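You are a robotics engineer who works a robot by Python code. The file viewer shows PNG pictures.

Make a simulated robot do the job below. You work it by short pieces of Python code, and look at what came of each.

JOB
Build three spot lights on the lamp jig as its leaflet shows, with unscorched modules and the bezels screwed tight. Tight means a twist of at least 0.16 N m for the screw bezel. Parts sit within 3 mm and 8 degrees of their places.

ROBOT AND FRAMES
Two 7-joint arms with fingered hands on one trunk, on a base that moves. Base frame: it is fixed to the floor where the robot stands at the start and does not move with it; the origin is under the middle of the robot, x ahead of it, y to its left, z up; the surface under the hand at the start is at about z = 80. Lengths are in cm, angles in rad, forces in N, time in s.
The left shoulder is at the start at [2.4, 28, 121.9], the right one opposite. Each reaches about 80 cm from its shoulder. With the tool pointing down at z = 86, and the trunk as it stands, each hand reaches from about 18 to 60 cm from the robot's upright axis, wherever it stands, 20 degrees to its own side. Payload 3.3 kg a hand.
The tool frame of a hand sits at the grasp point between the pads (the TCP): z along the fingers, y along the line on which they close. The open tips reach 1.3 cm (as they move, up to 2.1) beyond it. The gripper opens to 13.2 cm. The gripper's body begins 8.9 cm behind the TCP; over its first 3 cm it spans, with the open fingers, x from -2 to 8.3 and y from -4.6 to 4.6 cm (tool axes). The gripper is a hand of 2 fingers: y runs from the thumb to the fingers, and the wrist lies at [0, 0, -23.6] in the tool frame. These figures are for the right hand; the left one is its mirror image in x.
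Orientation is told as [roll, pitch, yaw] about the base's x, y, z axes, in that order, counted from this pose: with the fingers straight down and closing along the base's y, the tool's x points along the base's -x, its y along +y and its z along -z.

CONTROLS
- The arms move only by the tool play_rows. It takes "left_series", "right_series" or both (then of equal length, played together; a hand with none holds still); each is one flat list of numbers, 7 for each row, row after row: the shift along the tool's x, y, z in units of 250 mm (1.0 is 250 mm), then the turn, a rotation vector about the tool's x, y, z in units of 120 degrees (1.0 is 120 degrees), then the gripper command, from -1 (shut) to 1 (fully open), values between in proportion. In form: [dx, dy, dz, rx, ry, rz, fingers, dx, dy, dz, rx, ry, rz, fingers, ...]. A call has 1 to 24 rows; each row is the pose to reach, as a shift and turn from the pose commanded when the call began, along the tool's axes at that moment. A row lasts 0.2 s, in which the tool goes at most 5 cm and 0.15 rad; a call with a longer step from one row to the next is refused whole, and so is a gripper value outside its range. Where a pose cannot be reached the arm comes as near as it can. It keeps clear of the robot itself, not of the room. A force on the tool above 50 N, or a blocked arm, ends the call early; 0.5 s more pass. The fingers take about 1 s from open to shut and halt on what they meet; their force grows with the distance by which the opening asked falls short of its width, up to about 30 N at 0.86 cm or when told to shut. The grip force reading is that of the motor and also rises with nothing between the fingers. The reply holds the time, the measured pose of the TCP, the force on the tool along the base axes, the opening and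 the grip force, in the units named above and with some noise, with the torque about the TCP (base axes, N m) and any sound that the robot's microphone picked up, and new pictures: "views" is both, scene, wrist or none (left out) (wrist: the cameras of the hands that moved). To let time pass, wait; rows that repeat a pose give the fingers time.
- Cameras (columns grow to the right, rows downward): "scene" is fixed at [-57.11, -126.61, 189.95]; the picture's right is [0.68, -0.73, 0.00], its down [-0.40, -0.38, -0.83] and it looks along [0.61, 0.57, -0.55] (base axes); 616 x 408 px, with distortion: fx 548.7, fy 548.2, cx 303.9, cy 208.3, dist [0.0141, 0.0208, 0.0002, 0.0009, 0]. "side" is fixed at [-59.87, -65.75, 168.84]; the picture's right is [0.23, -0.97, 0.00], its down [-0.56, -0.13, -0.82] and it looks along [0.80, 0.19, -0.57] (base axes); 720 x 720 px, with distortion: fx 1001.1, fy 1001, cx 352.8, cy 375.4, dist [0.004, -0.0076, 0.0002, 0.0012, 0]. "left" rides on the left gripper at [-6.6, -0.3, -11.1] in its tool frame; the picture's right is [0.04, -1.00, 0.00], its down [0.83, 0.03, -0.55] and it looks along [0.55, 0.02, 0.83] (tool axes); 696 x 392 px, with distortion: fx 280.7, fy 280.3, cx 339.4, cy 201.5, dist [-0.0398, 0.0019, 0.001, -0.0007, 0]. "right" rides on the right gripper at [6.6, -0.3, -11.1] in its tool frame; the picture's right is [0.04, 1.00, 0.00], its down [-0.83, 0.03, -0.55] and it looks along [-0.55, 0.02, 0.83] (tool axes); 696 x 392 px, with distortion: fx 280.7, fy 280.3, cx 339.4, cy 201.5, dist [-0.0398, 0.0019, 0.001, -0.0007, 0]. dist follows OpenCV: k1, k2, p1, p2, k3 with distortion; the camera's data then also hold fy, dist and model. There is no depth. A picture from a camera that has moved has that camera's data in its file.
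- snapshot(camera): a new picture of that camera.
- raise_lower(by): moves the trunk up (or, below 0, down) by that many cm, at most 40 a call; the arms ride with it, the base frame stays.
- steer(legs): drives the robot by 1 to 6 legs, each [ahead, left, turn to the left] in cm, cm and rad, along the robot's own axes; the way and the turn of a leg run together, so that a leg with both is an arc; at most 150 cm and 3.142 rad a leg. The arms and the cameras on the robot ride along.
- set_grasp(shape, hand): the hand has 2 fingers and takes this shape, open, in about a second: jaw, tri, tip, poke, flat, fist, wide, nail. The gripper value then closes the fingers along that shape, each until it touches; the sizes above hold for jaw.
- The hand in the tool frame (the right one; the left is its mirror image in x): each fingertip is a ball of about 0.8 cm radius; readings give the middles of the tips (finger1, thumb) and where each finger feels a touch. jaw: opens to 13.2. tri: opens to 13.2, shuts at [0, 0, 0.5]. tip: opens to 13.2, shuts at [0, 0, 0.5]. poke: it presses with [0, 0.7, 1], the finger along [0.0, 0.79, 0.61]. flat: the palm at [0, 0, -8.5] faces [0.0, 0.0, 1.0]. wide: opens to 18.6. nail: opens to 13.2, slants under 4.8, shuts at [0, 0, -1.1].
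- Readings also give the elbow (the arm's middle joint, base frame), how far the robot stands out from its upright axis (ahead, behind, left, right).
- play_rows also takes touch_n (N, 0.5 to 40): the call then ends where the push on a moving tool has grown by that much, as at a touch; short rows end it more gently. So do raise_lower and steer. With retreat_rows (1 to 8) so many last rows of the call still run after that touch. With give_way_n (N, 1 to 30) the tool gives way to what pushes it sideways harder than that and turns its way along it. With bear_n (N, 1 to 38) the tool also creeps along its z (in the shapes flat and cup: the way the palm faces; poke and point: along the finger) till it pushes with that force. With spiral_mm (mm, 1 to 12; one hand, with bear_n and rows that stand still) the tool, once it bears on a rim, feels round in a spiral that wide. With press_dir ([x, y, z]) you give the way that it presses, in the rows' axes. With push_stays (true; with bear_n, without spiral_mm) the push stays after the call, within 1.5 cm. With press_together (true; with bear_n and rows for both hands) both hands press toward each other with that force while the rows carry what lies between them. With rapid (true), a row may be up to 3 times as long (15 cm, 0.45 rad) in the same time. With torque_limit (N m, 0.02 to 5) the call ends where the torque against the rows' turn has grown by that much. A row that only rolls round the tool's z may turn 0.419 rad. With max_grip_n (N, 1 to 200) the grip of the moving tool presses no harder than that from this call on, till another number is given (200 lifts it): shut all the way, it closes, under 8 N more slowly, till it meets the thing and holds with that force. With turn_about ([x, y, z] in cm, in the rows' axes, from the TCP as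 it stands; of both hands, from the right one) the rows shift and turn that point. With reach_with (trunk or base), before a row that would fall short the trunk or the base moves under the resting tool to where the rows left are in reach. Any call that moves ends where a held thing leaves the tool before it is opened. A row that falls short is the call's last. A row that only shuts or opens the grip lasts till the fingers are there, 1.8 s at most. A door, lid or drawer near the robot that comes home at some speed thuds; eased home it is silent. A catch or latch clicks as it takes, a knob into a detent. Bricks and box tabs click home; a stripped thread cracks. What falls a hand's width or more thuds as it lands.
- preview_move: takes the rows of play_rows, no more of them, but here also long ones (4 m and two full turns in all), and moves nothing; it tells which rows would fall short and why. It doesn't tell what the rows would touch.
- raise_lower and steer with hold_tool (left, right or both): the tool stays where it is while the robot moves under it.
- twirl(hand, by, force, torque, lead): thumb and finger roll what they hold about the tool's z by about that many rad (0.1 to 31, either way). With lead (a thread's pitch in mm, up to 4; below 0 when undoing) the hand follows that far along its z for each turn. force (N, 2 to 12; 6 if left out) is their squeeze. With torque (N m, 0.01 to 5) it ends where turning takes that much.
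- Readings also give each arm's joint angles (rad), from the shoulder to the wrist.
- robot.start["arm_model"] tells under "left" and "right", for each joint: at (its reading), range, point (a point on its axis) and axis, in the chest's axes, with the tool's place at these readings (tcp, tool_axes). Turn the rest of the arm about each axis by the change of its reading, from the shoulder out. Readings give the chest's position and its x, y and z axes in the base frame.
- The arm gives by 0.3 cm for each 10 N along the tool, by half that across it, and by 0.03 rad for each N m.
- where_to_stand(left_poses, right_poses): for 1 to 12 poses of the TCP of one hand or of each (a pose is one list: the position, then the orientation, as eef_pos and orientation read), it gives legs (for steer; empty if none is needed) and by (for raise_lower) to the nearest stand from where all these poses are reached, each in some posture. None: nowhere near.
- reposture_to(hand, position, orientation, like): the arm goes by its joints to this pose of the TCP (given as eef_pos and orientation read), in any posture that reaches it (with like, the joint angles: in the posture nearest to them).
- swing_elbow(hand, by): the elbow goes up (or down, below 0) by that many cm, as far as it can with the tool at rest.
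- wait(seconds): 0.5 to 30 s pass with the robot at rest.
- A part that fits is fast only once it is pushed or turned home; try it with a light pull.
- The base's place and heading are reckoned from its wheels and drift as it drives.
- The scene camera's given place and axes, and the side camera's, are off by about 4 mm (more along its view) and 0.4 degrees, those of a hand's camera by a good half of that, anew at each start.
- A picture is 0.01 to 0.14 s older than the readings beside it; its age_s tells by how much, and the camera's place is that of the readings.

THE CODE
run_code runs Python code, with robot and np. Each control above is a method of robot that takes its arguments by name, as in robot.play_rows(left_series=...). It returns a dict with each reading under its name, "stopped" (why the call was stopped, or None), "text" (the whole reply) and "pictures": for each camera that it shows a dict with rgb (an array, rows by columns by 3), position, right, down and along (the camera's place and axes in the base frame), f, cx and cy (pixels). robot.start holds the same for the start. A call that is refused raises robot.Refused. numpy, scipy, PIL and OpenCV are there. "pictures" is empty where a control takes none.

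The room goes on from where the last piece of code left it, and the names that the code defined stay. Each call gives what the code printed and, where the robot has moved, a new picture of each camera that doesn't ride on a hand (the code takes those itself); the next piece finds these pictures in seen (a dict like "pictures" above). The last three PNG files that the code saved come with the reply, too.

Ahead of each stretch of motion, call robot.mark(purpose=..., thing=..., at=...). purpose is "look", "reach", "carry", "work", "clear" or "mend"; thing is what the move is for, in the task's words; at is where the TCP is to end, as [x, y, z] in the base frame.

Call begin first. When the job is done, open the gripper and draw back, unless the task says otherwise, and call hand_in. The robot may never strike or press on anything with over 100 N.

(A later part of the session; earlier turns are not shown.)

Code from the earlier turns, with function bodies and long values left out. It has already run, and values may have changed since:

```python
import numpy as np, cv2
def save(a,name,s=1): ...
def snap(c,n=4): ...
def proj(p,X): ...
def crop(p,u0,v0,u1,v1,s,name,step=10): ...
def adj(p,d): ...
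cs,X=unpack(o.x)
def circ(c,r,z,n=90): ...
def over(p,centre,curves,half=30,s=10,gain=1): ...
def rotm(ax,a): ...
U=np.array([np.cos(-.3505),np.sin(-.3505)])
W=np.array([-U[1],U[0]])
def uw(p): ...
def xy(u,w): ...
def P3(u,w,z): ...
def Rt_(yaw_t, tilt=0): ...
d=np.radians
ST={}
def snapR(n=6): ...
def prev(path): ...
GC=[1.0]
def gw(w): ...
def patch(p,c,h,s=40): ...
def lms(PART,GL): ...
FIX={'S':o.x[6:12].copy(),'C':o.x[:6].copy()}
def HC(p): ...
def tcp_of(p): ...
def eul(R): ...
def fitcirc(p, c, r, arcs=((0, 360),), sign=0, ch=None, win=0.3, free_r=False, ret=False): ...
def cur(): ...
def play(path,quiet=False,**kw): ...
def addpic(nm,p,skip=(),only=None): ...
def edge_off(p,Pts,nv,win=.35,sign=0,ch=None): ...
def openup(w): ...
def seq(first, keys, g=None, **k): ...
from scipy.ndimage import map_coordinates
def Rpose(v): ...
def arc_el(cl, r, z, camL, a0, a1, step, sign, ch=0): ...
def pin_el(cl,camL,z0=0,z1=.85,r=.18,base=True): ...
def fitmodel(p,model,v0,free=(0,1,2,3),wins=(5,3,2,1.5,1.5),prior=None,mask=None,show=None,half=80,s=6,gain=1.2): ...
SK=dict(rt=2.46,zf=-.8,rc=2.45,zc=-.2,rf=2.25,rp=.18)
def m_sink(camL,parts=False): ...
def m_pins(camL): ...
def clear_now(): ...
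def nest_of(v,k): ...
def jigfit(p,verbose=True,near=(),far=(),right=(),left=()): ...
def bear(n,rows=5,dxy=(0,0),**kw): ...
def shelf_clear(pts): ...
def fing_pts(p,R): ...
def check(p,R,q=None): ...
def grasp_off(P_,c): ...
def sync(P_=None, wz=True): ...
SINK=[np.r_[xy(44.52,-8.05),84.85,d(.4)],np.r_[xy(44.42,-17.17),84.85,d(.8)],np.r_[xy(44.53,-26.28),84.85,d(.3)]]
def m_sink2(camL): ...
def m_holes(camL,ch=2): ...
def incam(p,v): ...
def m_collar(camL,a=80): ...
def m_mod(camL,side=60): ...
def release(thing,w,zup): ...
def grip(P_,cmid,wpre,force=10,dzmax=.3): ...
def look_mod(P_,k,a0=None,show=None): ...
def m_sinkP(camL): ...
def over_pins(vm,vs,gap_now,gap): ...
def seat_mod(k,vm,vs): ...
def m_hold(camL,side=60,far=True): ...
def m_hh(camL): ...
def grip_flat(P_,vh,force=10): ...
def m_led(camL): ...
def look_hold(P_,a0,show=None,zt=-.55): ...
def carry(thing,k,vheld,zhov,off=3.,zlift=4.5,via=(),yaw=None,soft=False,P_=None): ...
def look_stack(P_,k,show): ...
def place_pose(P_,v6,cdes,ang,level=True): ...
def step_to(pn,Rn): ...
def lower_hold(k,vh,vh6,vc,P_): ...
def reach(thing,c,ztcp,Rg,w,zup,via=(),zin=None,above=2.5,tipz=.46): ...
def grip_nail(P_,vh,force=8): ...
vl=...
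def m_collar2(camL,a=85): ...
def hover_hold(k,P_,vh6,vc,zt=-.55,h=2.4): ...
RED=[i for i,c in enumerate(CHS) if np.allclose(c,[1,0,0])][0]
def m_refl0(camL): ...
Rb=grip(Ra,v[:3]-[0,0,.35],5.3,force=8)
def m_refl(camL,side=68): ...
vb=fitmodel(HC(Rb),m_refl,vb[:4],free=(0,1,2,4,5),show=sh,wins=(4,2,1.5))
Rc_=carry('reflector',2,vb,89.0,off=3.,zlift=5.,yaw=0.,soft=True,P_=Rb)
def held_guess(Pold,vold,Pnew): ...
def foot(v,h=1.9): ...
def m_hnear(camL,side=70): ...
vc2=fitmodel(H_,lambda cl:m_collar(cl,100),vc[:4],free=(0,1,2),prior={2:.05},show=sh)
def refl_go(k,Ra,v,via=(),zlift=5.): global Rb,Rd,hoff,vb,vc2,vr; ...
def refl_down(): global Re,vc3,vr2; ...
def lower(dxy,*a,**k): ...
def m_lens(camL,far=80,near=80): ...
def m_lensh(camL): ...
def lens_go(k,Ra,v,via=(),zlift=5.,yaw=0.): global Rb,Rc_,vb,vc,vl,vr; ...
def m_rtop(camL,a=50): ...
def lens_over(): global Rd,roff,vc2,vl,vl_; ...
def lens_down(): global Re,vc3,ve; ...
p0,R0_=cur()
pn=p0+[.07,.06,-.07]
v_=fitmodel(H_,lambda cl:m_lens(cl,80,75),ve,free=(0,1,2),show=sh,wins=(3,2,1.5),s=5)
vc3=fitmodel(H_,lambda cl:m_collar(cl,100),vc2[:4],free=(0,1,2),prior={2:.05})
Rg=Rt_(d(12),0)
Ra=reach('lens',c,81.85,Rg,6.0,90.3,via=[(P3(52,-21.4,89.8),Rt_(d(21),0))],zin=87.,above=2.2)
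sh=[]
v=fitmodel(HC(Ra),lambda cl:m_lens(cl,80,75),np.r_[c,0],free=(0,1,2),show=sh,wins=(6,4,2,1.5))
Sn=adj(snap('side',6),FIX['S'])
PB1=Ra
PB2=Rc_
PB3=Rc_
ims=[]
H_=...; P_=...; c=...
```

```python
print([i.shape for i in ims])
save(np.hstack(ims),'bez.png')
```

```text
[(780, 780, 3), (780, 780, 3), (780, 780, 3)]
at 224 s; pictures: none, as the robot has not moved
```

View /workdir/runs/start0/bez.png

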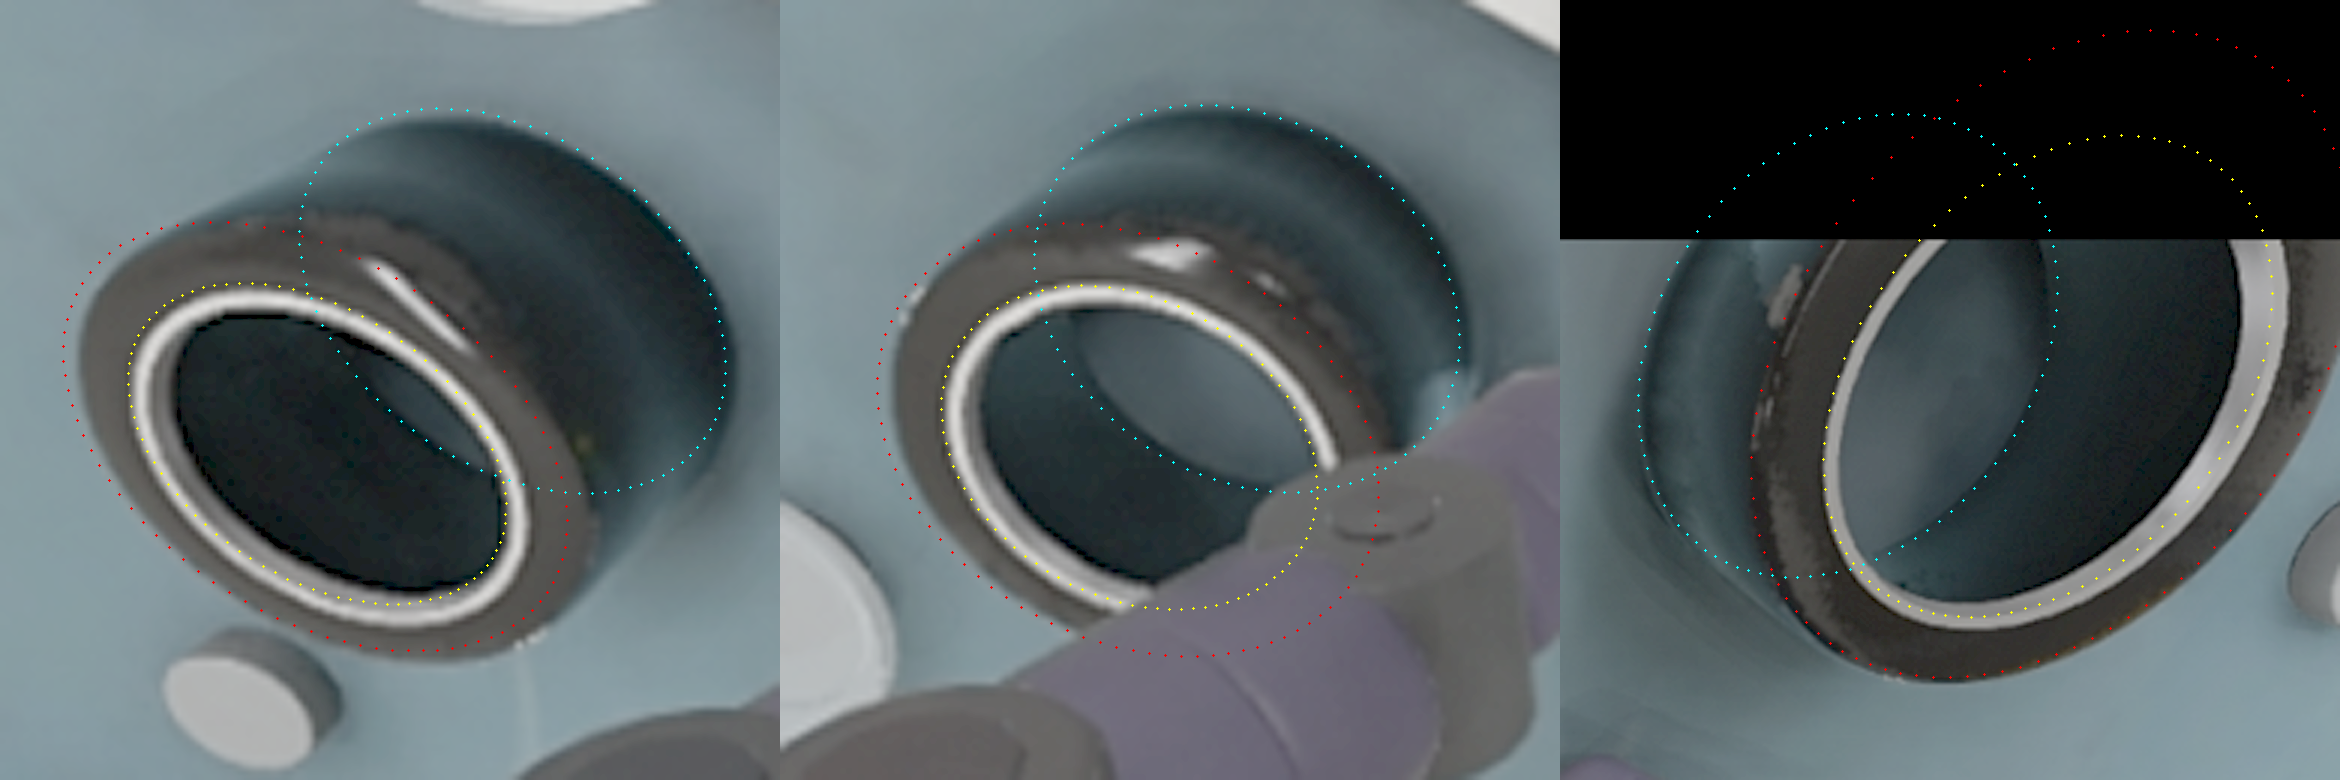

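```python
BZ=dict(r=2.8,ro=2.15,ri=1.98,h=4.0)
def m_ring(camL): return arc_el((0,0),BZ['ro'],0,camL,0,356,4,-1,0)
Sn=adj(snap('side',12),FIX['S'])
for ro in (2.12,2.16,2.2):
    BZ['ro']=ro; print(ro)
    for P_ in (PB3,PB1): v=fitmodel(HC(P_),m_ring,np.r_[X['b1'][:2]+.1*U[:2]+.1*W[:2],84.05,0],free=(0,1,2),wins=(6,4,2,1.5))
BZ['ro']=2.17
for k in ('b1','b2','b3'): v=fitmodel(Sn,m_ring,np.r_[X[k][:2],84.05,0],free=(0,1),wins=(2,1.5,1))
for k in ('b2','b3'): v=fitmodel(HC(PB3),m_ring,np.r_[X[k][:2],84.05,0],free=(0,1),wins=(4,3,2,1.5))
v=fitmodel(HC(PB1),m_ring,np.r_[X['b2'][:2],84.05,0],free=(0,1,2),wins=(4,3,2,1.5))
for k in range(3):
    print(k,[(z,check(np.r_[SINK[k][:2],z],Rt_(d(60),0))) for z in (87,91.5,92.6)])
print([(k,check(np.r_[X[k][:2],83.1],Rt_(d(60),0)),check(np.r_[X[k][:2],88],Rt_(d(60),0))) for k in ('b1','b2','b3')])
print(ST["right joints allow a turn about the tool's z of"], ST['right_joint angles'], [j['range'] for j in robot.start['arm_model']['right']['joints']] if 'joints' in robot.start['arm_model']['right'] else robot.start['arm_model']['right'])
```

```text
2.12
   fit u 53.794 w -21.332 z 84.586 ang 0.00 tilt [0. 0.] | res 0.10 n 90/90 sd [0.012 0.025 0.026]
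   fit u 54.104 w -21.944 z 84.223 ang 0.00 tilt [0. 0.] | res 0.10 n 64/90 sd [0.004 0.006 0.008]
2.16
   fit u 54.022 w -21.565 z 84.282 ang 0.00 tilt [0. 0.] | res 0.10 n 90/90 sd [0.012 0.026 0.026]
   fit u 54.088 w -21.821 z 84.061 ang 0.00 tilt [0. 0.] | res 0.10 n 64/90 sd [0.004 0.006 0.008]
2.2
   fit u 54.257 w -21.805 z 83.969 ang 0.00 tilt [0. 0.] | res 0.10 n 90/90 sd [0.012 0.026 0.027]
   fit u 54.072 w -21.699 z 83.899 ang 0.00 tilt [0. 0.] | res 0.10 n 64/90 sd [0.004 0.006 0.008]
   fit u 53.890 w -21.955 z 84.050 ang 0.00 tilt [0. 0.] | res 0.35 n 58/90 sd [0.017 0.013]
   fit u 68.970 w -26.683 z 84.050 ang 0.00 tilt [0. 0.] | res 0.57 n 43/90 sd [0.02  0.016]
   fit u 69.015 w -34.167 z 84.050 ang 0.00 tilt [0. 0.] | res 0.35 n 58/90 sd [0.019 0.014]
   fit u 69.220 w -26.435 z 84.050 ang 0.00 tilt [0. 0.] | res 0.31 n 63/90 sd [0.011 0.011]
   fit u 69.286 w -33.911 z 84.050 ang 0.00 tilt [0. 0.] | res 0.21 n 58/90 sd [0.013 0.013]
   fit u 69.061 w -26.494 z 84.020 ang 0.00 tilt [0. 0.] | res 0.10 n 90/90 sd [0.02  0.006 0.013]
0 [(87, {'m': 0.37, 'arm': 13.2, 'fing': 17.7, 'j7': 0.9}), (91.5, {'m': 0.31, 'arm': 13.5, 'fing': 17.7, 'j7': 0.95}), (92.6, {'m': 0.3, 'arm': 13.5, 'fing': 17.7, 'j7': 0.96})]
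1 [(87, {'m': 0.2, 'arm': 22.0, 'fing': 25.3, 'j7': 0.71}), (91.5, {'m': 0.13, 'arm': 21.9, 'fing': 25.3, 'j7': 0.77}), (92.6, {'m': 0.12, 'arm': 21.9, 'fing': 25.3, 'j7': 0.78})]
2 [(87, {'m': 0.17, 'arm': 31.7, 'fing': 33.3, 'j7': 0.37}), (91.5, {'m': 0.1, 'arm': 31.5, 'fing': 33.3, 'j7': 0.43}), (92.6, {'m': 0.09, 'arm': 31.4, 'fing': 33.3, 'j7': 0.44})]
[('b1', {'m': 0.37, 'arm': 25.6, 'fing': 26.4, 'j7': 0.18}, {'m': 0.29, 'arm': 25.7, 'fing': 26.4, 'j7': 0.23}), ('b2', {'m': 0.34, 'arm': 27.7, 'fing': 31.1, 'j7': -0.44}, {'m': 0.29, 'arm': 27.4, 'fing': 31.6, 'j7': -0.43}), ('b3', {'m': 0.29, 'arm': 32.6, 'fing': 38.5, 'j7': -0.65}, {'m': 0.26, 'arm': 34.0, 'fing': 39.0, 'j7': -0.66})]
[1.222, -4.712] [1.789, 0.574, -1.977, 2.164, -1.23, -0.026, 1.745] {'at': [-0.33458, 2.40716, 0.36495, 2.22076, -0.95592, 0.51417, 1.12783], 'range': [[-1.15192, 2.96706], [-0.40143, 2.56563], [-2.56563, 2.56563], [0.03491, 2.51327], [-1.46608, 1.46608], [-2.00713, 2.00713], [-3.00197, 3.00197]], 'point': [[1.57, -21.34, 0.1], [1.57, -27.94, 0.11], [3.68, -33.8, 6.24], [11.32, -46.7, 20.34], [25.77, -35.55, 12.15], [29.07, -37.05, 6.07], [29.21, -37.05, 0.57]], 'axis': [[0.0, -1.0, 0.0006], [-0.9457, 0.0002, 0.3251], [0.2413, -0.6697, 0.7023], [-0.1339, 0.6938, 0.7076], [0.7738, -0.3729, 0.512], [0.4285, 0.9035, 0.0104], [0.0256, -0.0006, -0.9997]], 'slides': [False, False, False, False, False, False, False], 'tcp': [29.68, -37.06, -17.56], 'tool_axes': [[-0.9997, 0.0001, -0.0256], [0.0001, 1.0, -0.0006], [0.0256, -0.0006, -0.9997]]}
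at 224 s; pictures: none, as the robot has not moved
```

```python
BZ['ro']=2.18
for k,(u_,w_) in dict(b1=(54.1,-21.78),b2=(69.15,-26.5),b3=(69.2,-34.0)).items(): X[k]=np.r_[xy(u_,w_),84.0]
p0,R0_=cur(); pn=p0+[-.03,.10,0]
robot.mark(purpose='clear',thing='lens',at=[float(pn[0]),float(pn[1]),90.3])
r=play([(pn,R0_,-1),(pn,R0_,-1),(pn,R0_,gw(6.0))]); P_=snapR(); sync(P_)
H_=HC(P_); sh=[]
v_=fitmodel(H_,lambda cl:m_lens(cl,80,75),ve,free=(0,1,2),show=sh,wins=(3,2,1.5),s=5); vc3=fitmodel(H_,lambda cl:m_collar(cl,100),vc2[:4],free=(0,1,2),prior={2:.05}); print((v_-vc3).round(3)); save(sh[0],'b.png')
LOFF={0:(v_-vc3)[:2],1:np.array([-.018,-.009]),2:np.array([.06,.02])}
Rg=Rt_(d(90),0); c=X['b1']
Ra=reach('bezel',c,83.1,Rg,7.2,90.3,via=[(P3(50.5,-16.6,90.2),Rt_(d(65),0))],zin=88.8,above=2.8)
def m_bez(camL,near=70): return arc_el((0,0),BZ['ro'],0,camL,0,356,4,-1,0)+arc_el((0,0),BZ['r'],-BZ['h'],camL,180-near,180+near,4,1,0)
sh=[]; v=fitmodel(HC(Ra),m_ring,np.r_[c,0],free=(0,1,2),wins=(6,4,2,1.5)); save(Ra['rgb'],'a.png',2); print(grasp_off(Ra,v[:3]-[0,0,1.4]))
save(over(HC(Ra),v[:3]-[0,0,1],[circ(v,BZ['ro'],v[2]),circ(v,2.8,v[2]-4),circ(v,2.8,v[2]-.3),circ(v,2.45,v[2]-4)],90,6,2.2),'c.png')
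```

```text
>> ['right_mean force: [0.07, -0.36, 1.09]']
t 225.4 stop None p [39.03, -22.91, 87.94] o [0.0, 0.004, -0.145] F [-0.3, 0.1, -0.4] T [0.03, 0.03, 0.0] w 5.98 gf 0.1 
  q [1.787, 0.569, -1.977, 2.164, -1.23, -0.028, 1.751] tips [[0.07, 3.85, 0.51], [-0.02, -3.91, 0.51]]
  off [ 0.08 -0.23  0.14] [ 0.     0.004 -0.004]
   fit u 44.592 w -8.011 z 87.405 ang -0.06 tilt [ 0.6 -0.4] | res 0.29 n 54/79 sd [0.01  0.007 0.018]
   fit u 44.347 w -8.051 z 84.675 ang 0.00 tilt [0. 0.] | res 0.10 n 39/41 sd [0.01  0.006 0.044]
[ 2.44e-01 -4.70e-02  2.73e+00 -1.00e-03  7.00e-03 -1.00e-02]
t 229.4 stop None p [43.69, -38.85, 83.03] o [0.0, 0.001, 1.215] F [-0.1, -0.2, 0.1] T [-0.01, 0.0, 0.03] w 7.18 gf 0.1 
  q [1.758, 0.965, -2.166, 1.84, -1.101, -0.03, -0.326] tips [[-0.03, 4.41, 0.54], [-0.02, -4.52, 0.53]]
  off [ 0.36  0.18 -0.07] [ 0.     0.001 -0.005]
clear 25.4
   fit u 53.988 w -21.569 z 83.927 ang 0.00 tilt [0. 0.] | res 0.09 n 90/90 sd [0.003 0.006 0.01 ]
[0.07896582 0.26573739 0.0776276 ]
at 229 s; pictures: scene, side, b.png, a.png, c.png
```

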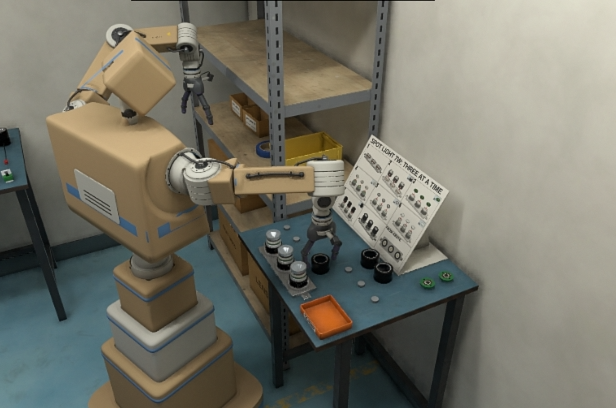

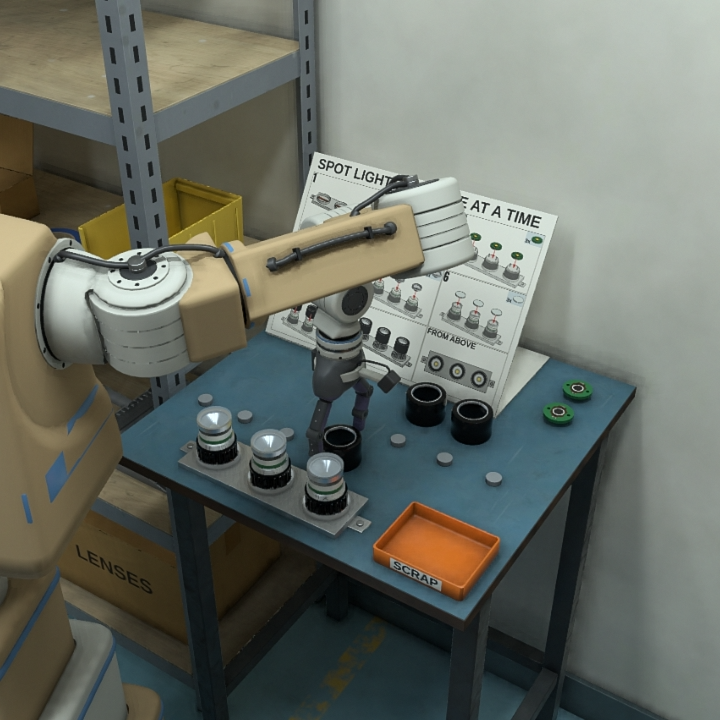

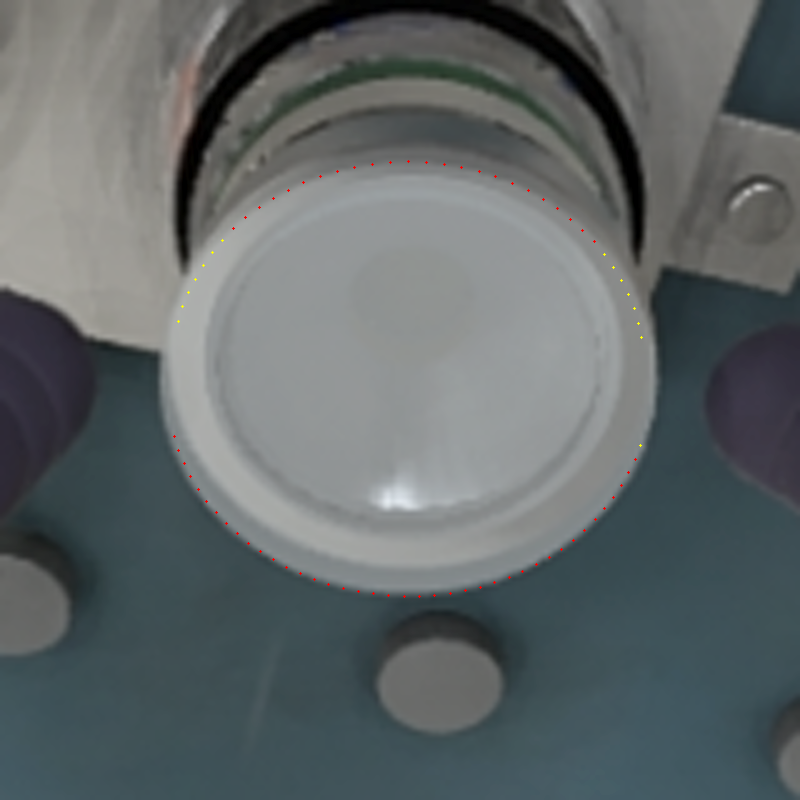

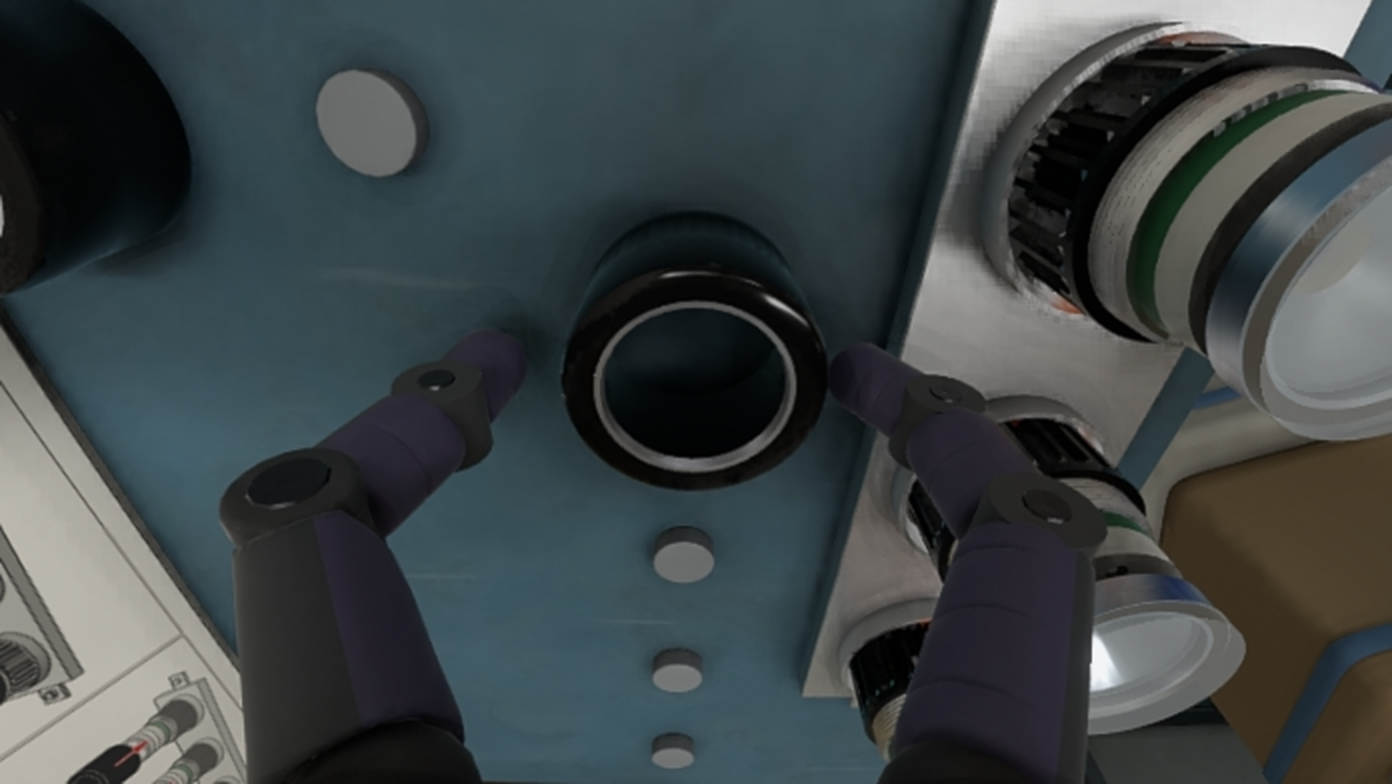

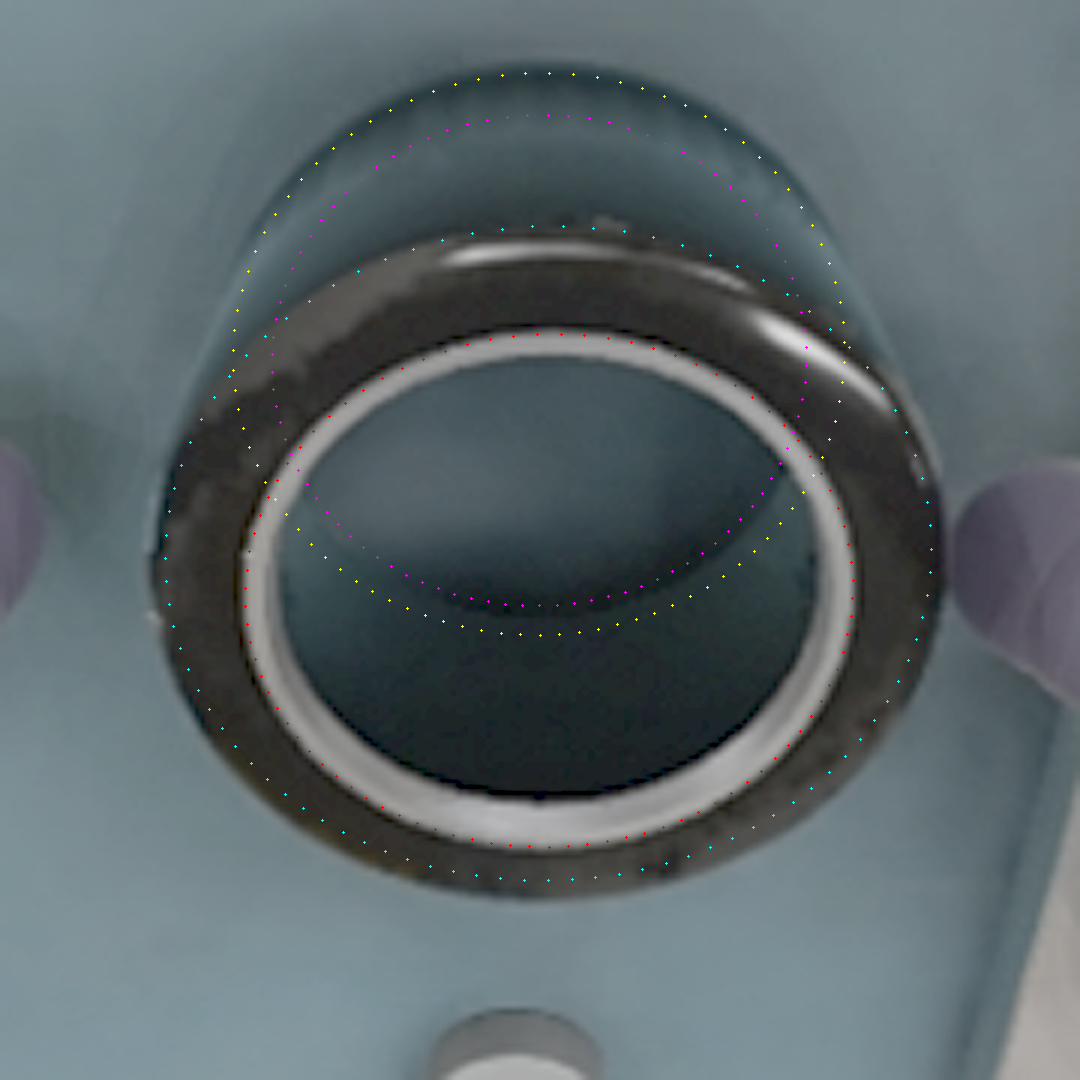

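```python
H_=HC(P_)
v_=fitmodel(H_,lambda cl:arc_el((0,0),2.3,0,cl,-85,85,3,-1,RED),np.r_[vc3[:2],vc3[2]+3.02,0],free=(0,1),wins=(3,2,1.5)); LOFF[0]=(v_-vc3)[:2]; print('lens 0 off',LOFF[0])
H_=HC(Ra); g_=dict(H_); g_['rgb']=(255*(H_['rgb']/255.)**(1/2.2)).astype(np.float32)
def silh(camL,r,z0,z1,step=.15,ch=0,sign=1):
    # the two straight outlines of an upright cylinder
    dd=np.linalg.norm(camL[:2]); b=np.arctan2(camL[1],camL[0]); a=np.arccos(r/dd); E=[]
    for s in (1,-1):
        n=np.array([np.cos(b+s*a),np.sin(b+s*a),0])
        E+=[(r*n+[0,0,z],np.array([0,0,1.]),n,sign,ch) for z in np.arange(z0,z1,step)]
    return E
for h in (4.0,):
    c=v[:3]-[0,0,h]
    print('outer bottom',fitcirc(g_,c,2.88,arcs=((120,240),),sign=1,win=.15,free_r=False),c)
    for rr_ in (2.85,2.9,2.95): print(rr_,(fitcirc(g_,c,rr_,arcs=((115,245),),sign=1,win=.15)[0]-c).round(3))
    for rr_ in (2.45,2.5,2.55,2.6): print('in',rr_,(fitcirc(g_,c,rr_,arcs=((-45,45),),sign=1,win=.12)[0]-c).round(3))
for rr_ in (2.85,2.9,2.95): print('top',rr_,(fitcirc(g_,v[:3]-[0,0,.3],rr_,arcs=((-80,80),),sign=1,win=.2)[0]-v[:3]).round(3))
save(over(H_,v[:3]-[0,0,1],[circ(v,BZ['ro'],v[2]),circ(v,2.9,v[2]-4),circ(v,2.9,v[2]-.3),circ(v,2.55,v[2]-4),circ(v,2.0,v[2]-.3)],90,6,2.2),'c.png')
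Rb=grip(Ra,v[:3]-[0,0,1.35],6.6,force=8)
vb=fitmodel(HC(Rb),m_ring,v[:4],free=(0,1,2),wins=(6,4,2,1.5)); print(grasp_off(Rb,vb[:3]))
save(over(HC(Rb),vb[:3]-[0,0,1],[circ(vb,BZ['ro'],vb[2]),circ(vb,2.9,vb[2]-4),circ(vb,2.9,vb[2]-.3),circ(vb,2.55,vb[2]-4)],90,6,2.2),'b.png')
```

```text
fit u 44.362 w -8.061 z 87.695 ang 0.00 tilt [0. 0.] | res 0.01 n 57/57 sd [0.005 0.004]
lens 0 off [ 0.01111116 -0.01492454]
outer bottom (array([ 43.28626847, -38.79119924,  79.92659346]), 2.88, 0.010349969543384976) [ 43.29982146 -38.79511141  79.92659346]
2.85 [-0.033 -0.024  0.   ]
2.9 [-0.01   0.026  0.   ]
2.95 [0.01 0.08 0.  ]
in 2.45 [0.04  0.154 0.   ]
in 2.5 [0.022 0.101 0.   ]
in 2.55 [0.012 0.047 0.   ]
in 2.6 [ 0.019 -0.005  0.   ]
top 2.85 [ 0.058  0.176 -0.3  ]
top 2.9 [ 0.028  0.128 -0.3  ]
top 2.95 [ 0.007  0.07  -0.3  ]
grasp offset (tool) [0.08 0.27 0.03]
  >> ['right_touch: [[0.03, 2.88, 0.48], [-0.03, -2.89, 0.48]]']
t 230.8 stop None p [43.36, -38.99, 83.03] o [0.0, 0.001, 1.213] F [0.1, 0.1, -0.1] T [0.03, 0.01, -0.02] w 5.31 gf 7.7 
  q [1.756, 0.974, -2.166, 1.855, -1.103, -0.04, -0.319] tips [[0.02, 3.42, 0.48], [-0.03, -3.49, 0.51]]
  off [ 0.3   0.02 -0.04] [ 0.     0.001 -0.007]
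   fit u 54.108 w -21.748 z 83.857 ang 0.00 tilt [0. 0.] | res 0.10 n 90/90 sd [0.003 0.006 0.01 ]
[ 0.02781309 -0.07767772 -1.4211877 ]
at 231 s; pictures: scene, side, c.png, b.png
```

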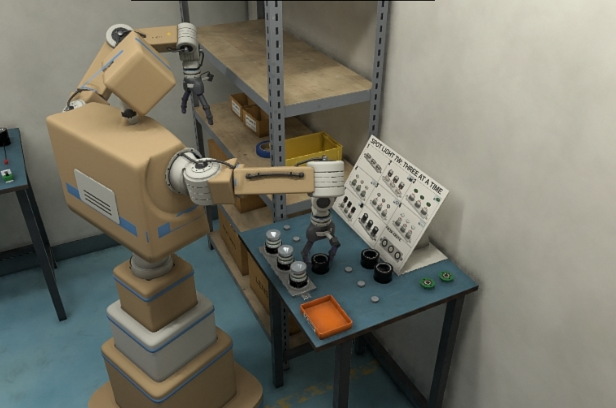

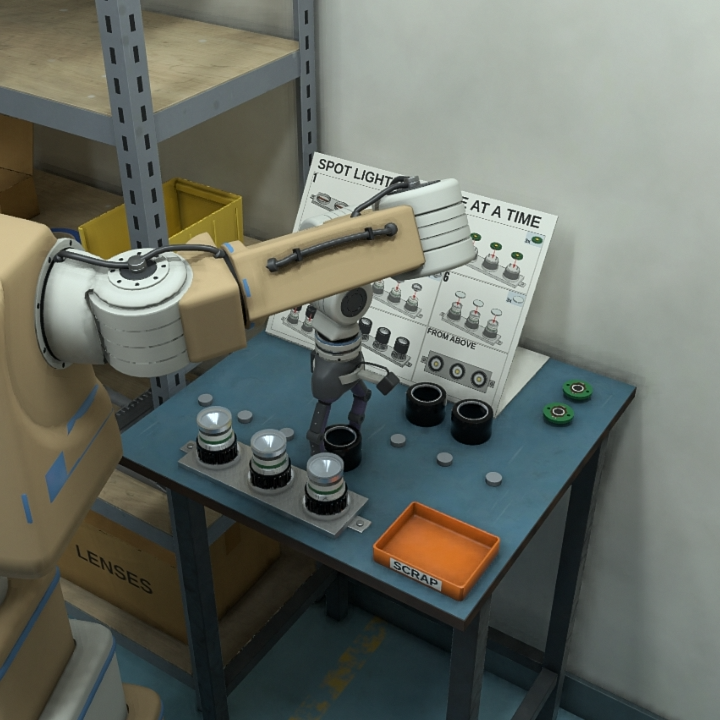

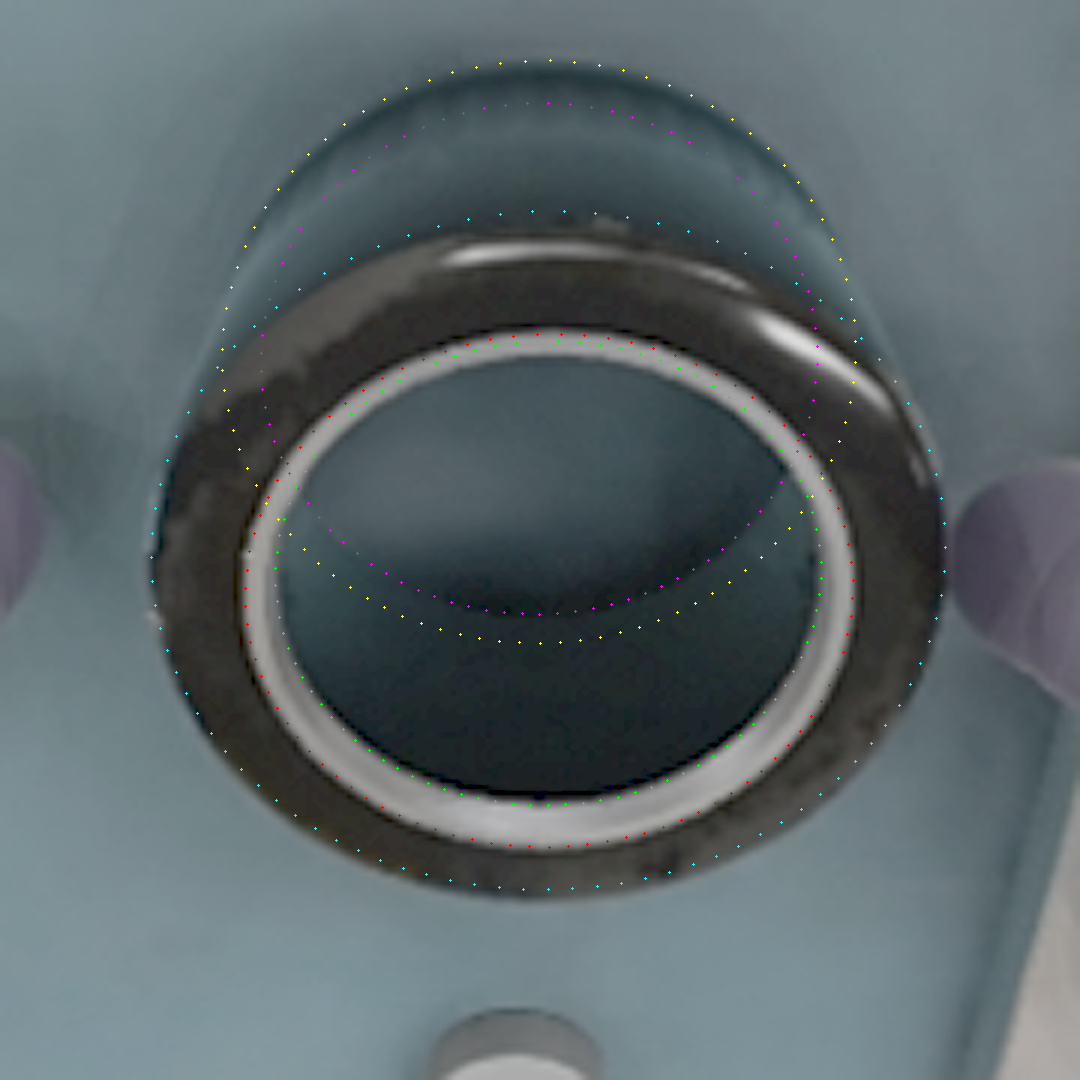

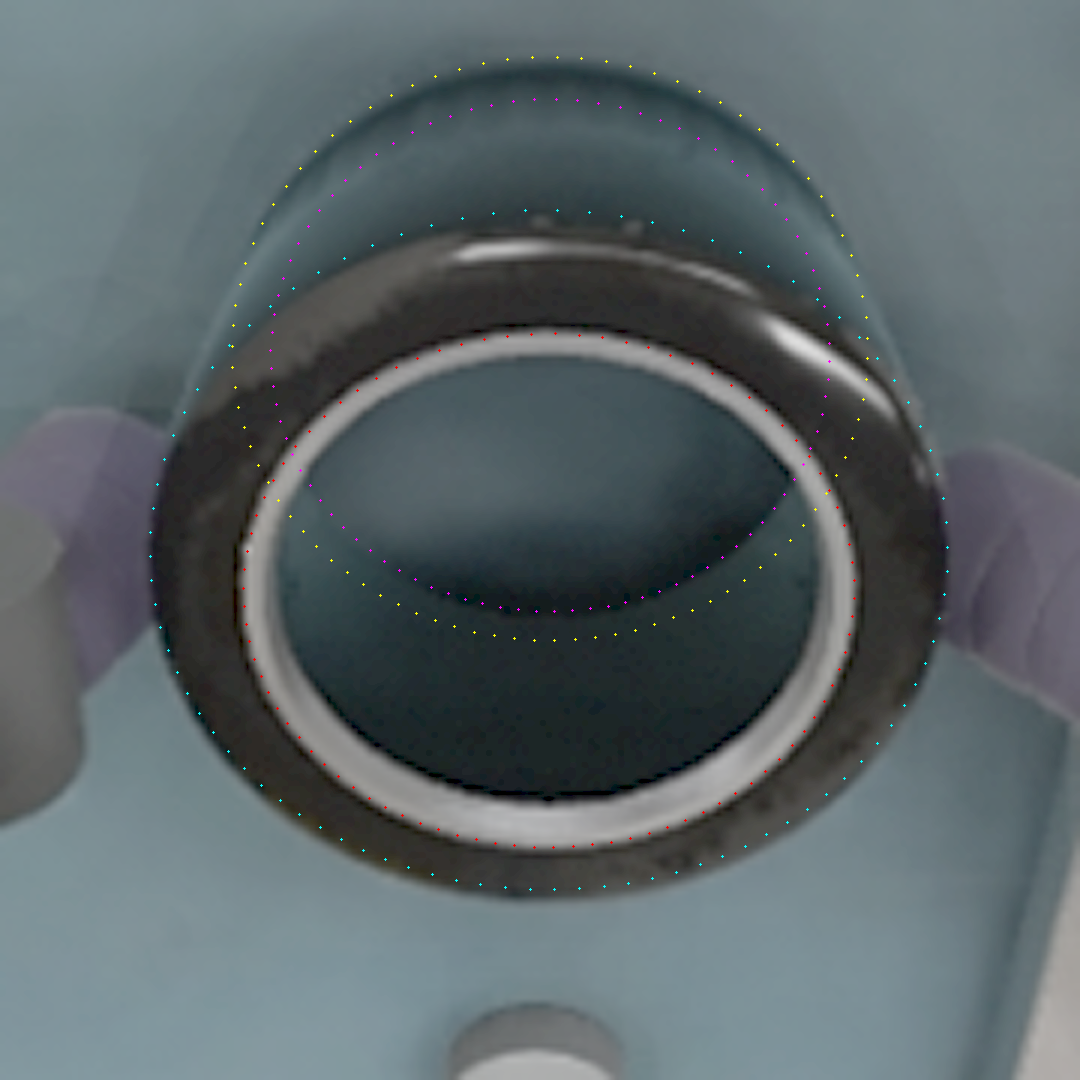

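```python
BZ['r']=2.88
def bez_carry(k,Rb,vb,dyaw,via=None,zl=90.):
    p0,Rg=cur(); Rz=rotm([0,0,1],dyaw); rel=Rz@(tcp_of(Rb)[0]-vb[:3]); fin=np.r_[SINK[k][:2],92.3]+rel
    robot.mark(purpose='carry',thing='bezel',at=[float(fin[0]),float(fin[1]),float(fin[2]-3.6)])
    f=.28 if via is None else via; mid=p0+(fin-p0)*f; mid[2]=fin[2]+1.; Ry=lambda a:rotm([0,0,1],dyaw*a)@Rg
    keys=[(np.r_[p0[:2],86.],Rg),(np.r_[p0[:2],zl],Ry(.15)),(mid,Ry(.15+.85*f)),(fin+[0,0,1.2],Ry(1)),(fin,Ry(1))]
    path=seq([(p0+[0,0,h],Rg,GC[0]) for h in (.3,.9,1.7)],keys,rnd=.7,v=3.)
    worst=min((np.linalg.norm(p[:2]-SINK[j][:2])-5.7 if p[2]<91.4+(.6 if j in BDONE else 0) else 9) for p,_,_ in path for j in range(3) if j!=k); print('rows',len(path),'clear of other stacks',round(worst,1)); assert worst>.8
    t=prev(path[:24]); assert t.startswith('every'),t
    r=play(path); assert not r['stopped']
    return snapR()
BDONE=[]
def m_bezb(camL,near=62): return arc_el((0,0),BZ['r'],-BZ['h'],camL,180-near,180+near,3,0,0)
def bez_look(k,P_,vg,name='a.png',ca=125):
    H_=HC(P_)
    vt=fitmodel(H_,m_ring,vg,free=(0,1,2),wins=(4,3,2,1.5))
    vq=fitmodel(H_,m_bezb,np.r_[vt[:3],0],free=(0,1),wins=(2.5,2,1.5))
    vc=fitmodel(H_,lambda cl:m_collar(cl,ca),np.r_[SINK[k][:2],84.68,0],free=(0,1),wins=(5,3,2,1.5))
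    save(over(H_,vt[:3]-[0,0,3],[circ(vt,BZ['ro'],vt[2]),circ(vq,BZ['r'],vt[2]-4),circ(vc,2.745,vc[2]-.93),circ(vc,2.3,vc[2]+3.02)],105,5,1.6),name)
    print('top - collar',(vt-vc)[:3].round(3),'bottom - collar',(vq-vc)[:2].round(3),'in hand',grasp_off(P_,vt[:3]).round(3))
    return vt,vq,vc
Rc_=bez_carry(0,Rb,vb,d(80))
vt,vq,vc=bez_look(0,Rc_,held_guess(Rb,vb,Rc_))
save(Rc_['rgb'],'b.png',2)
```

```text
rows 17 clear of other stacks 3.3
  >> ['right_touch: [[-0.01, 2.92, 0.48], [0.0, -2.86, 0.51]]']
t 235.2 stop None p [38.93, -22.91, 91.67] o [-0.001, -0.004, 2.61] F [-0.6, -0.2, -0.2] T [-0.02, -0.01, 0.0] w 5.3 gf 8.0 
  q [1.937, 0.576, -1.983, 2.227, -1.223, 0.096, -0.953] tips [[0.02, 3.42, 0.48], [-0.03, -3.49, 0.51]]
  off [-0.06 -0.01  0.33] [-0.001 -0.004 -0.007]
   fit u 44.398 w -8.090 z 92.553 ang 79.96 tilt [-0.   0.2] | res 0.10 n 90/90 sd [0.006 0.004 0.01 ]
   fit u 44.333 w -8.140 z 92.553 ang 0.00 tilt [0. 0.] | res 0.34 n 19/42 sd [0.007 0.008]
   fit u 44.719 w -8.206 z 84.680 ang 0.00 tilt [0. 0.] | res 0.22 n 16/28 sd [0.008 0.015]
top - collar [-0.262  0.219  7.873] bottom - collar [-0.34   0.194] in hand [ 0.031 -0.077 -1.435]
at 235 s; pictures: scene, side, a.png, b.png
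```

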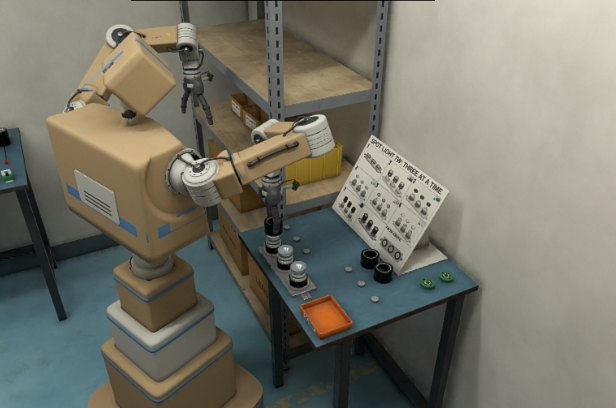

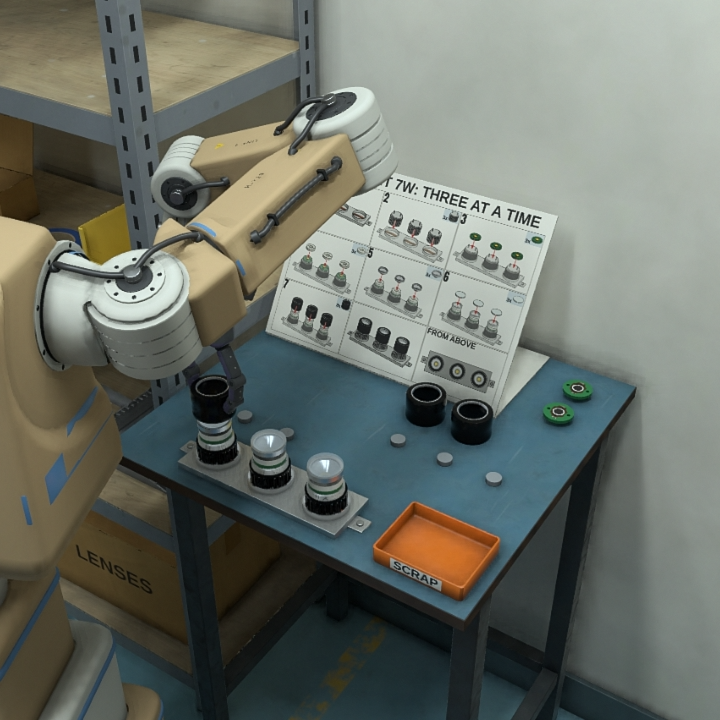

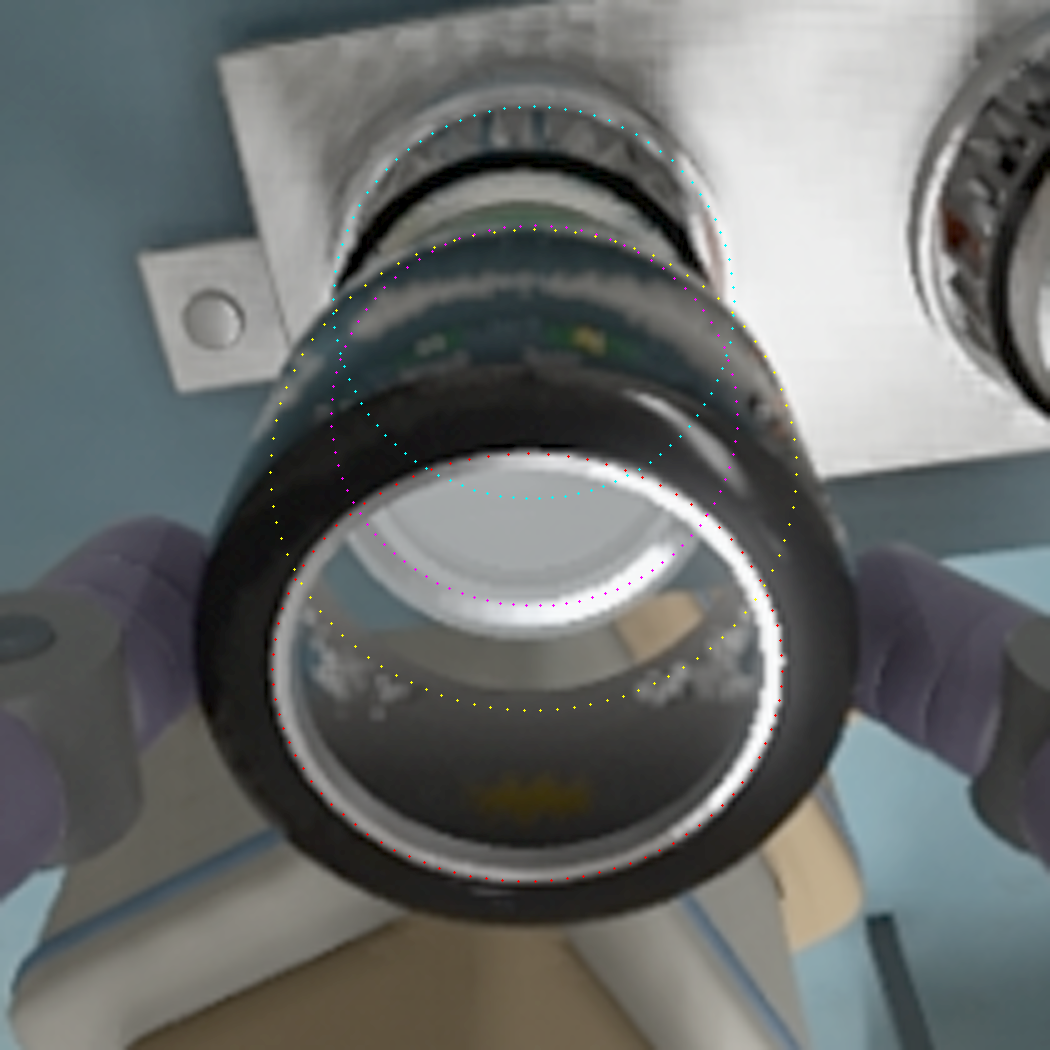

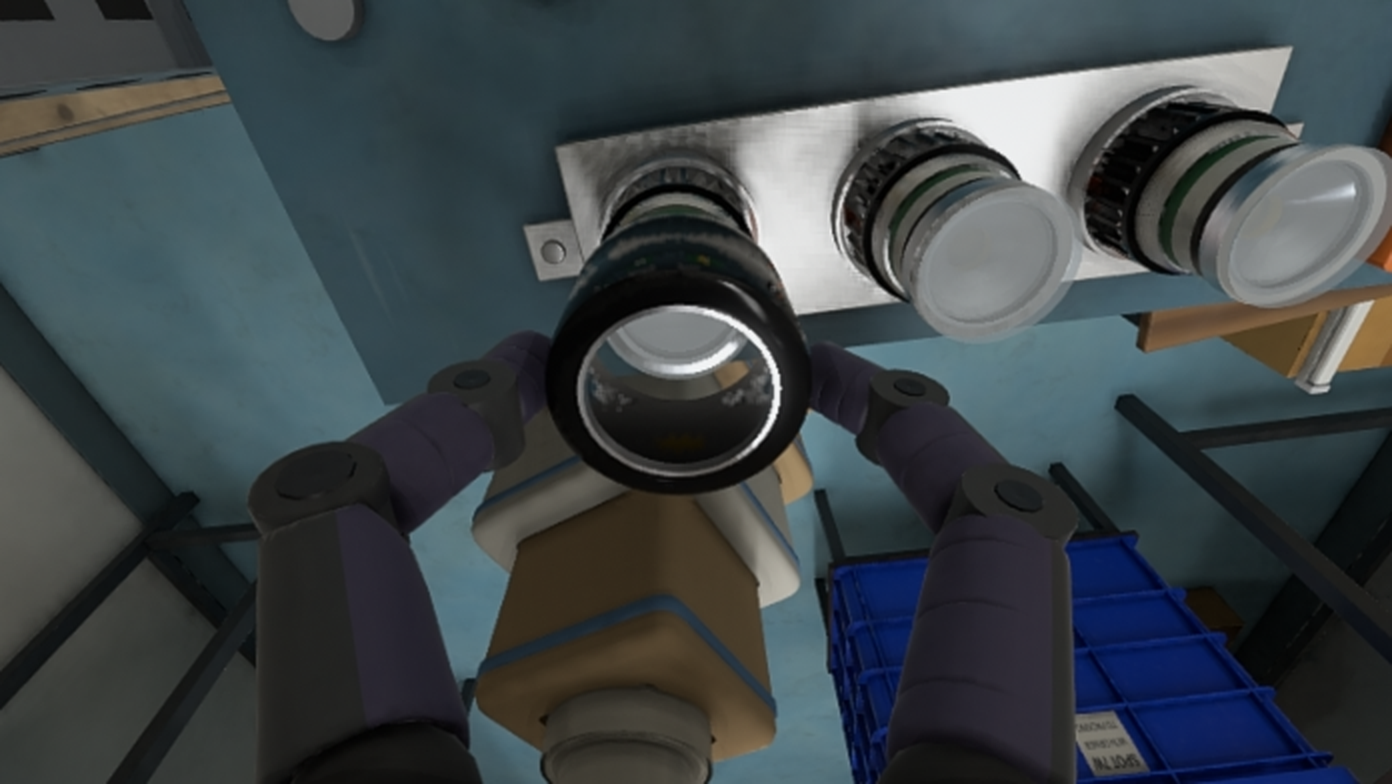

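```python
def m_stack(camL,ca=128,la=48):
    return arc_el((0,0),2.745,SK['zf'],camL,ca,360-ca,3,1)+arc_el((0,0),2.42,SK['zf'],camL,ca+8,352-ca,4,-1)+arc_el((0,0),2.3,3.02,camL,-la,la,3,-1)
def bez_look(k,P_,vg,vs=None,name='a.png',ca=128,la=48,near=62):
    H_=HC(P_)
    vt=fitmodel(H_,m_ring,vg,free=(0,1,2),wins=(4,3,2,1.5))
    vq=fitmodel(H_,lambda cl:arc_el((0,0),BZ['r'],-BZ['h'],cl,180-near,180+near,3,1,0),np.r_[vt[:3],0],free=(0,1),wins=(2.5,2,1.5))
    fw=-tcp_of(P_)[1][:2,0]; best=None
    base=np.r_[SINK[k][:2],84.68,0] if vs is None else np.array(vs[:4],float)
    img=H_['rgb'].astype(np.float32).mean(2); E=m_stack(Rpose(np.r_[base,0,0]).T@(H_['position']-base[:3]),ca,la); Rm=Rpose(np.r_[base,0,0])
    L=np.array([e[0] for e in E])@Rm.T; N=np.array([e[2] for e in E])@Rm.T; sg=np.array([e[3] for e in E])
    for dx in np.arange(-.6,.61,.04):
        for dy in np.arange(-.6,.61,.04):
            c=base[:3]+[dx,dy,0]; a=proj(H_,L+c+.06*N); b=proj(H_,L+c-.06*N)
            s_=(np.clip(sg*(map_coordinates(img,a[:,::-1].T,order=1)-map_coordinates(img,b[:,::-1].T,order=1)),-30,30)).sum()
            if best is None or s_>best[0]: best=(s_,c)
    vc=fitmodel(H_,lambda cl:m_stack(cl,ca,la),np.r_[best[1],0],free=(0,1,2),wins=(2,1.5,1.5),prior={2:.2})
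    save(over(H_,vt[:3]-[0,0,3],[circ(vt,BZ['ro'],vt[2]),circ(vq,BZ['r'],vt[2]-4),circ(vc,2.745,vc[2]-.93),circ(vc,2.3,vc[2]+3.02),circ(vq,2.56,vt[2]-4)],105,5,1.6),name)
    print('top - sink',(vt-vc)[:3].round(3),'bottom - sink',(vq-vc)[:2].round(3),'in hand',grasp_off(P_,vt[:3]).round(3))
    return vt,vq,vc
vt,vq,vc=bez_look(0,Rc_,held_guess(Rb,vb,Rc_))
H_=HC(Rc_)
print('inner far edge',(fitcirc(H_,vt[:3]-[0,0,4],2.56,arcs=((-35,35),),sign=-1,win=.15)[0]-vt[:3]).round(3))
for k in (1,2):
    a=fitmodel(H_,lambda cl:arc_el((0,0),2.3,0,cl,-85,85,3,-1,RED)+arc_el((0,0),2.745,-3.95,cl,120,240,3,1),np.r_[SINK[k][:2]-.3*U[:2],87.7,0],free=(0,1,2),wins=(5,3,2,1.5)); print(uw(SINK[k]))
```

```text
fit u 44.398 w -8.090 z 92.553 ang 79.96 tilt [-0.   0.2] | res 0.10 n 90/90 sd [0.006 0.004 0.01 ]
   fit u 44.333 w -8.077 z 92.553 ang 0.00 tilt [0. 0.] | res 0.16 n 27/42 sd [0.006 0.009]
   fit u 44.197 w -7.999 z 84.547 ang 0.00 tilt [0. 0.] | res 0.21 n 69/91 sd [0.008 0.011 0.026]
top - sink [ 0.157 -0.154  8.005] bottom - sink [ 0.101 -0.12 ] in hand [ 0.031 -0.077 -1.435]
inner far edge [-0.079  0.052 -4.   ]
   fit u 44.211 w -17.177 z 87.594 ang 0.00 tilt [0. 0.] | res 0.10 n 76/98 sd [0.01  0.007 0.016]
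[ 44.42 -17.17]
   fit u 44.391 w -25.857 z 87.804 ang 0.00 tilt [0. 0.] | res 0.09 n 44/98 sd [0.025 0.021 0.026]
[ 44.53 -26.28]
at 235 s; pictures: a.png
```

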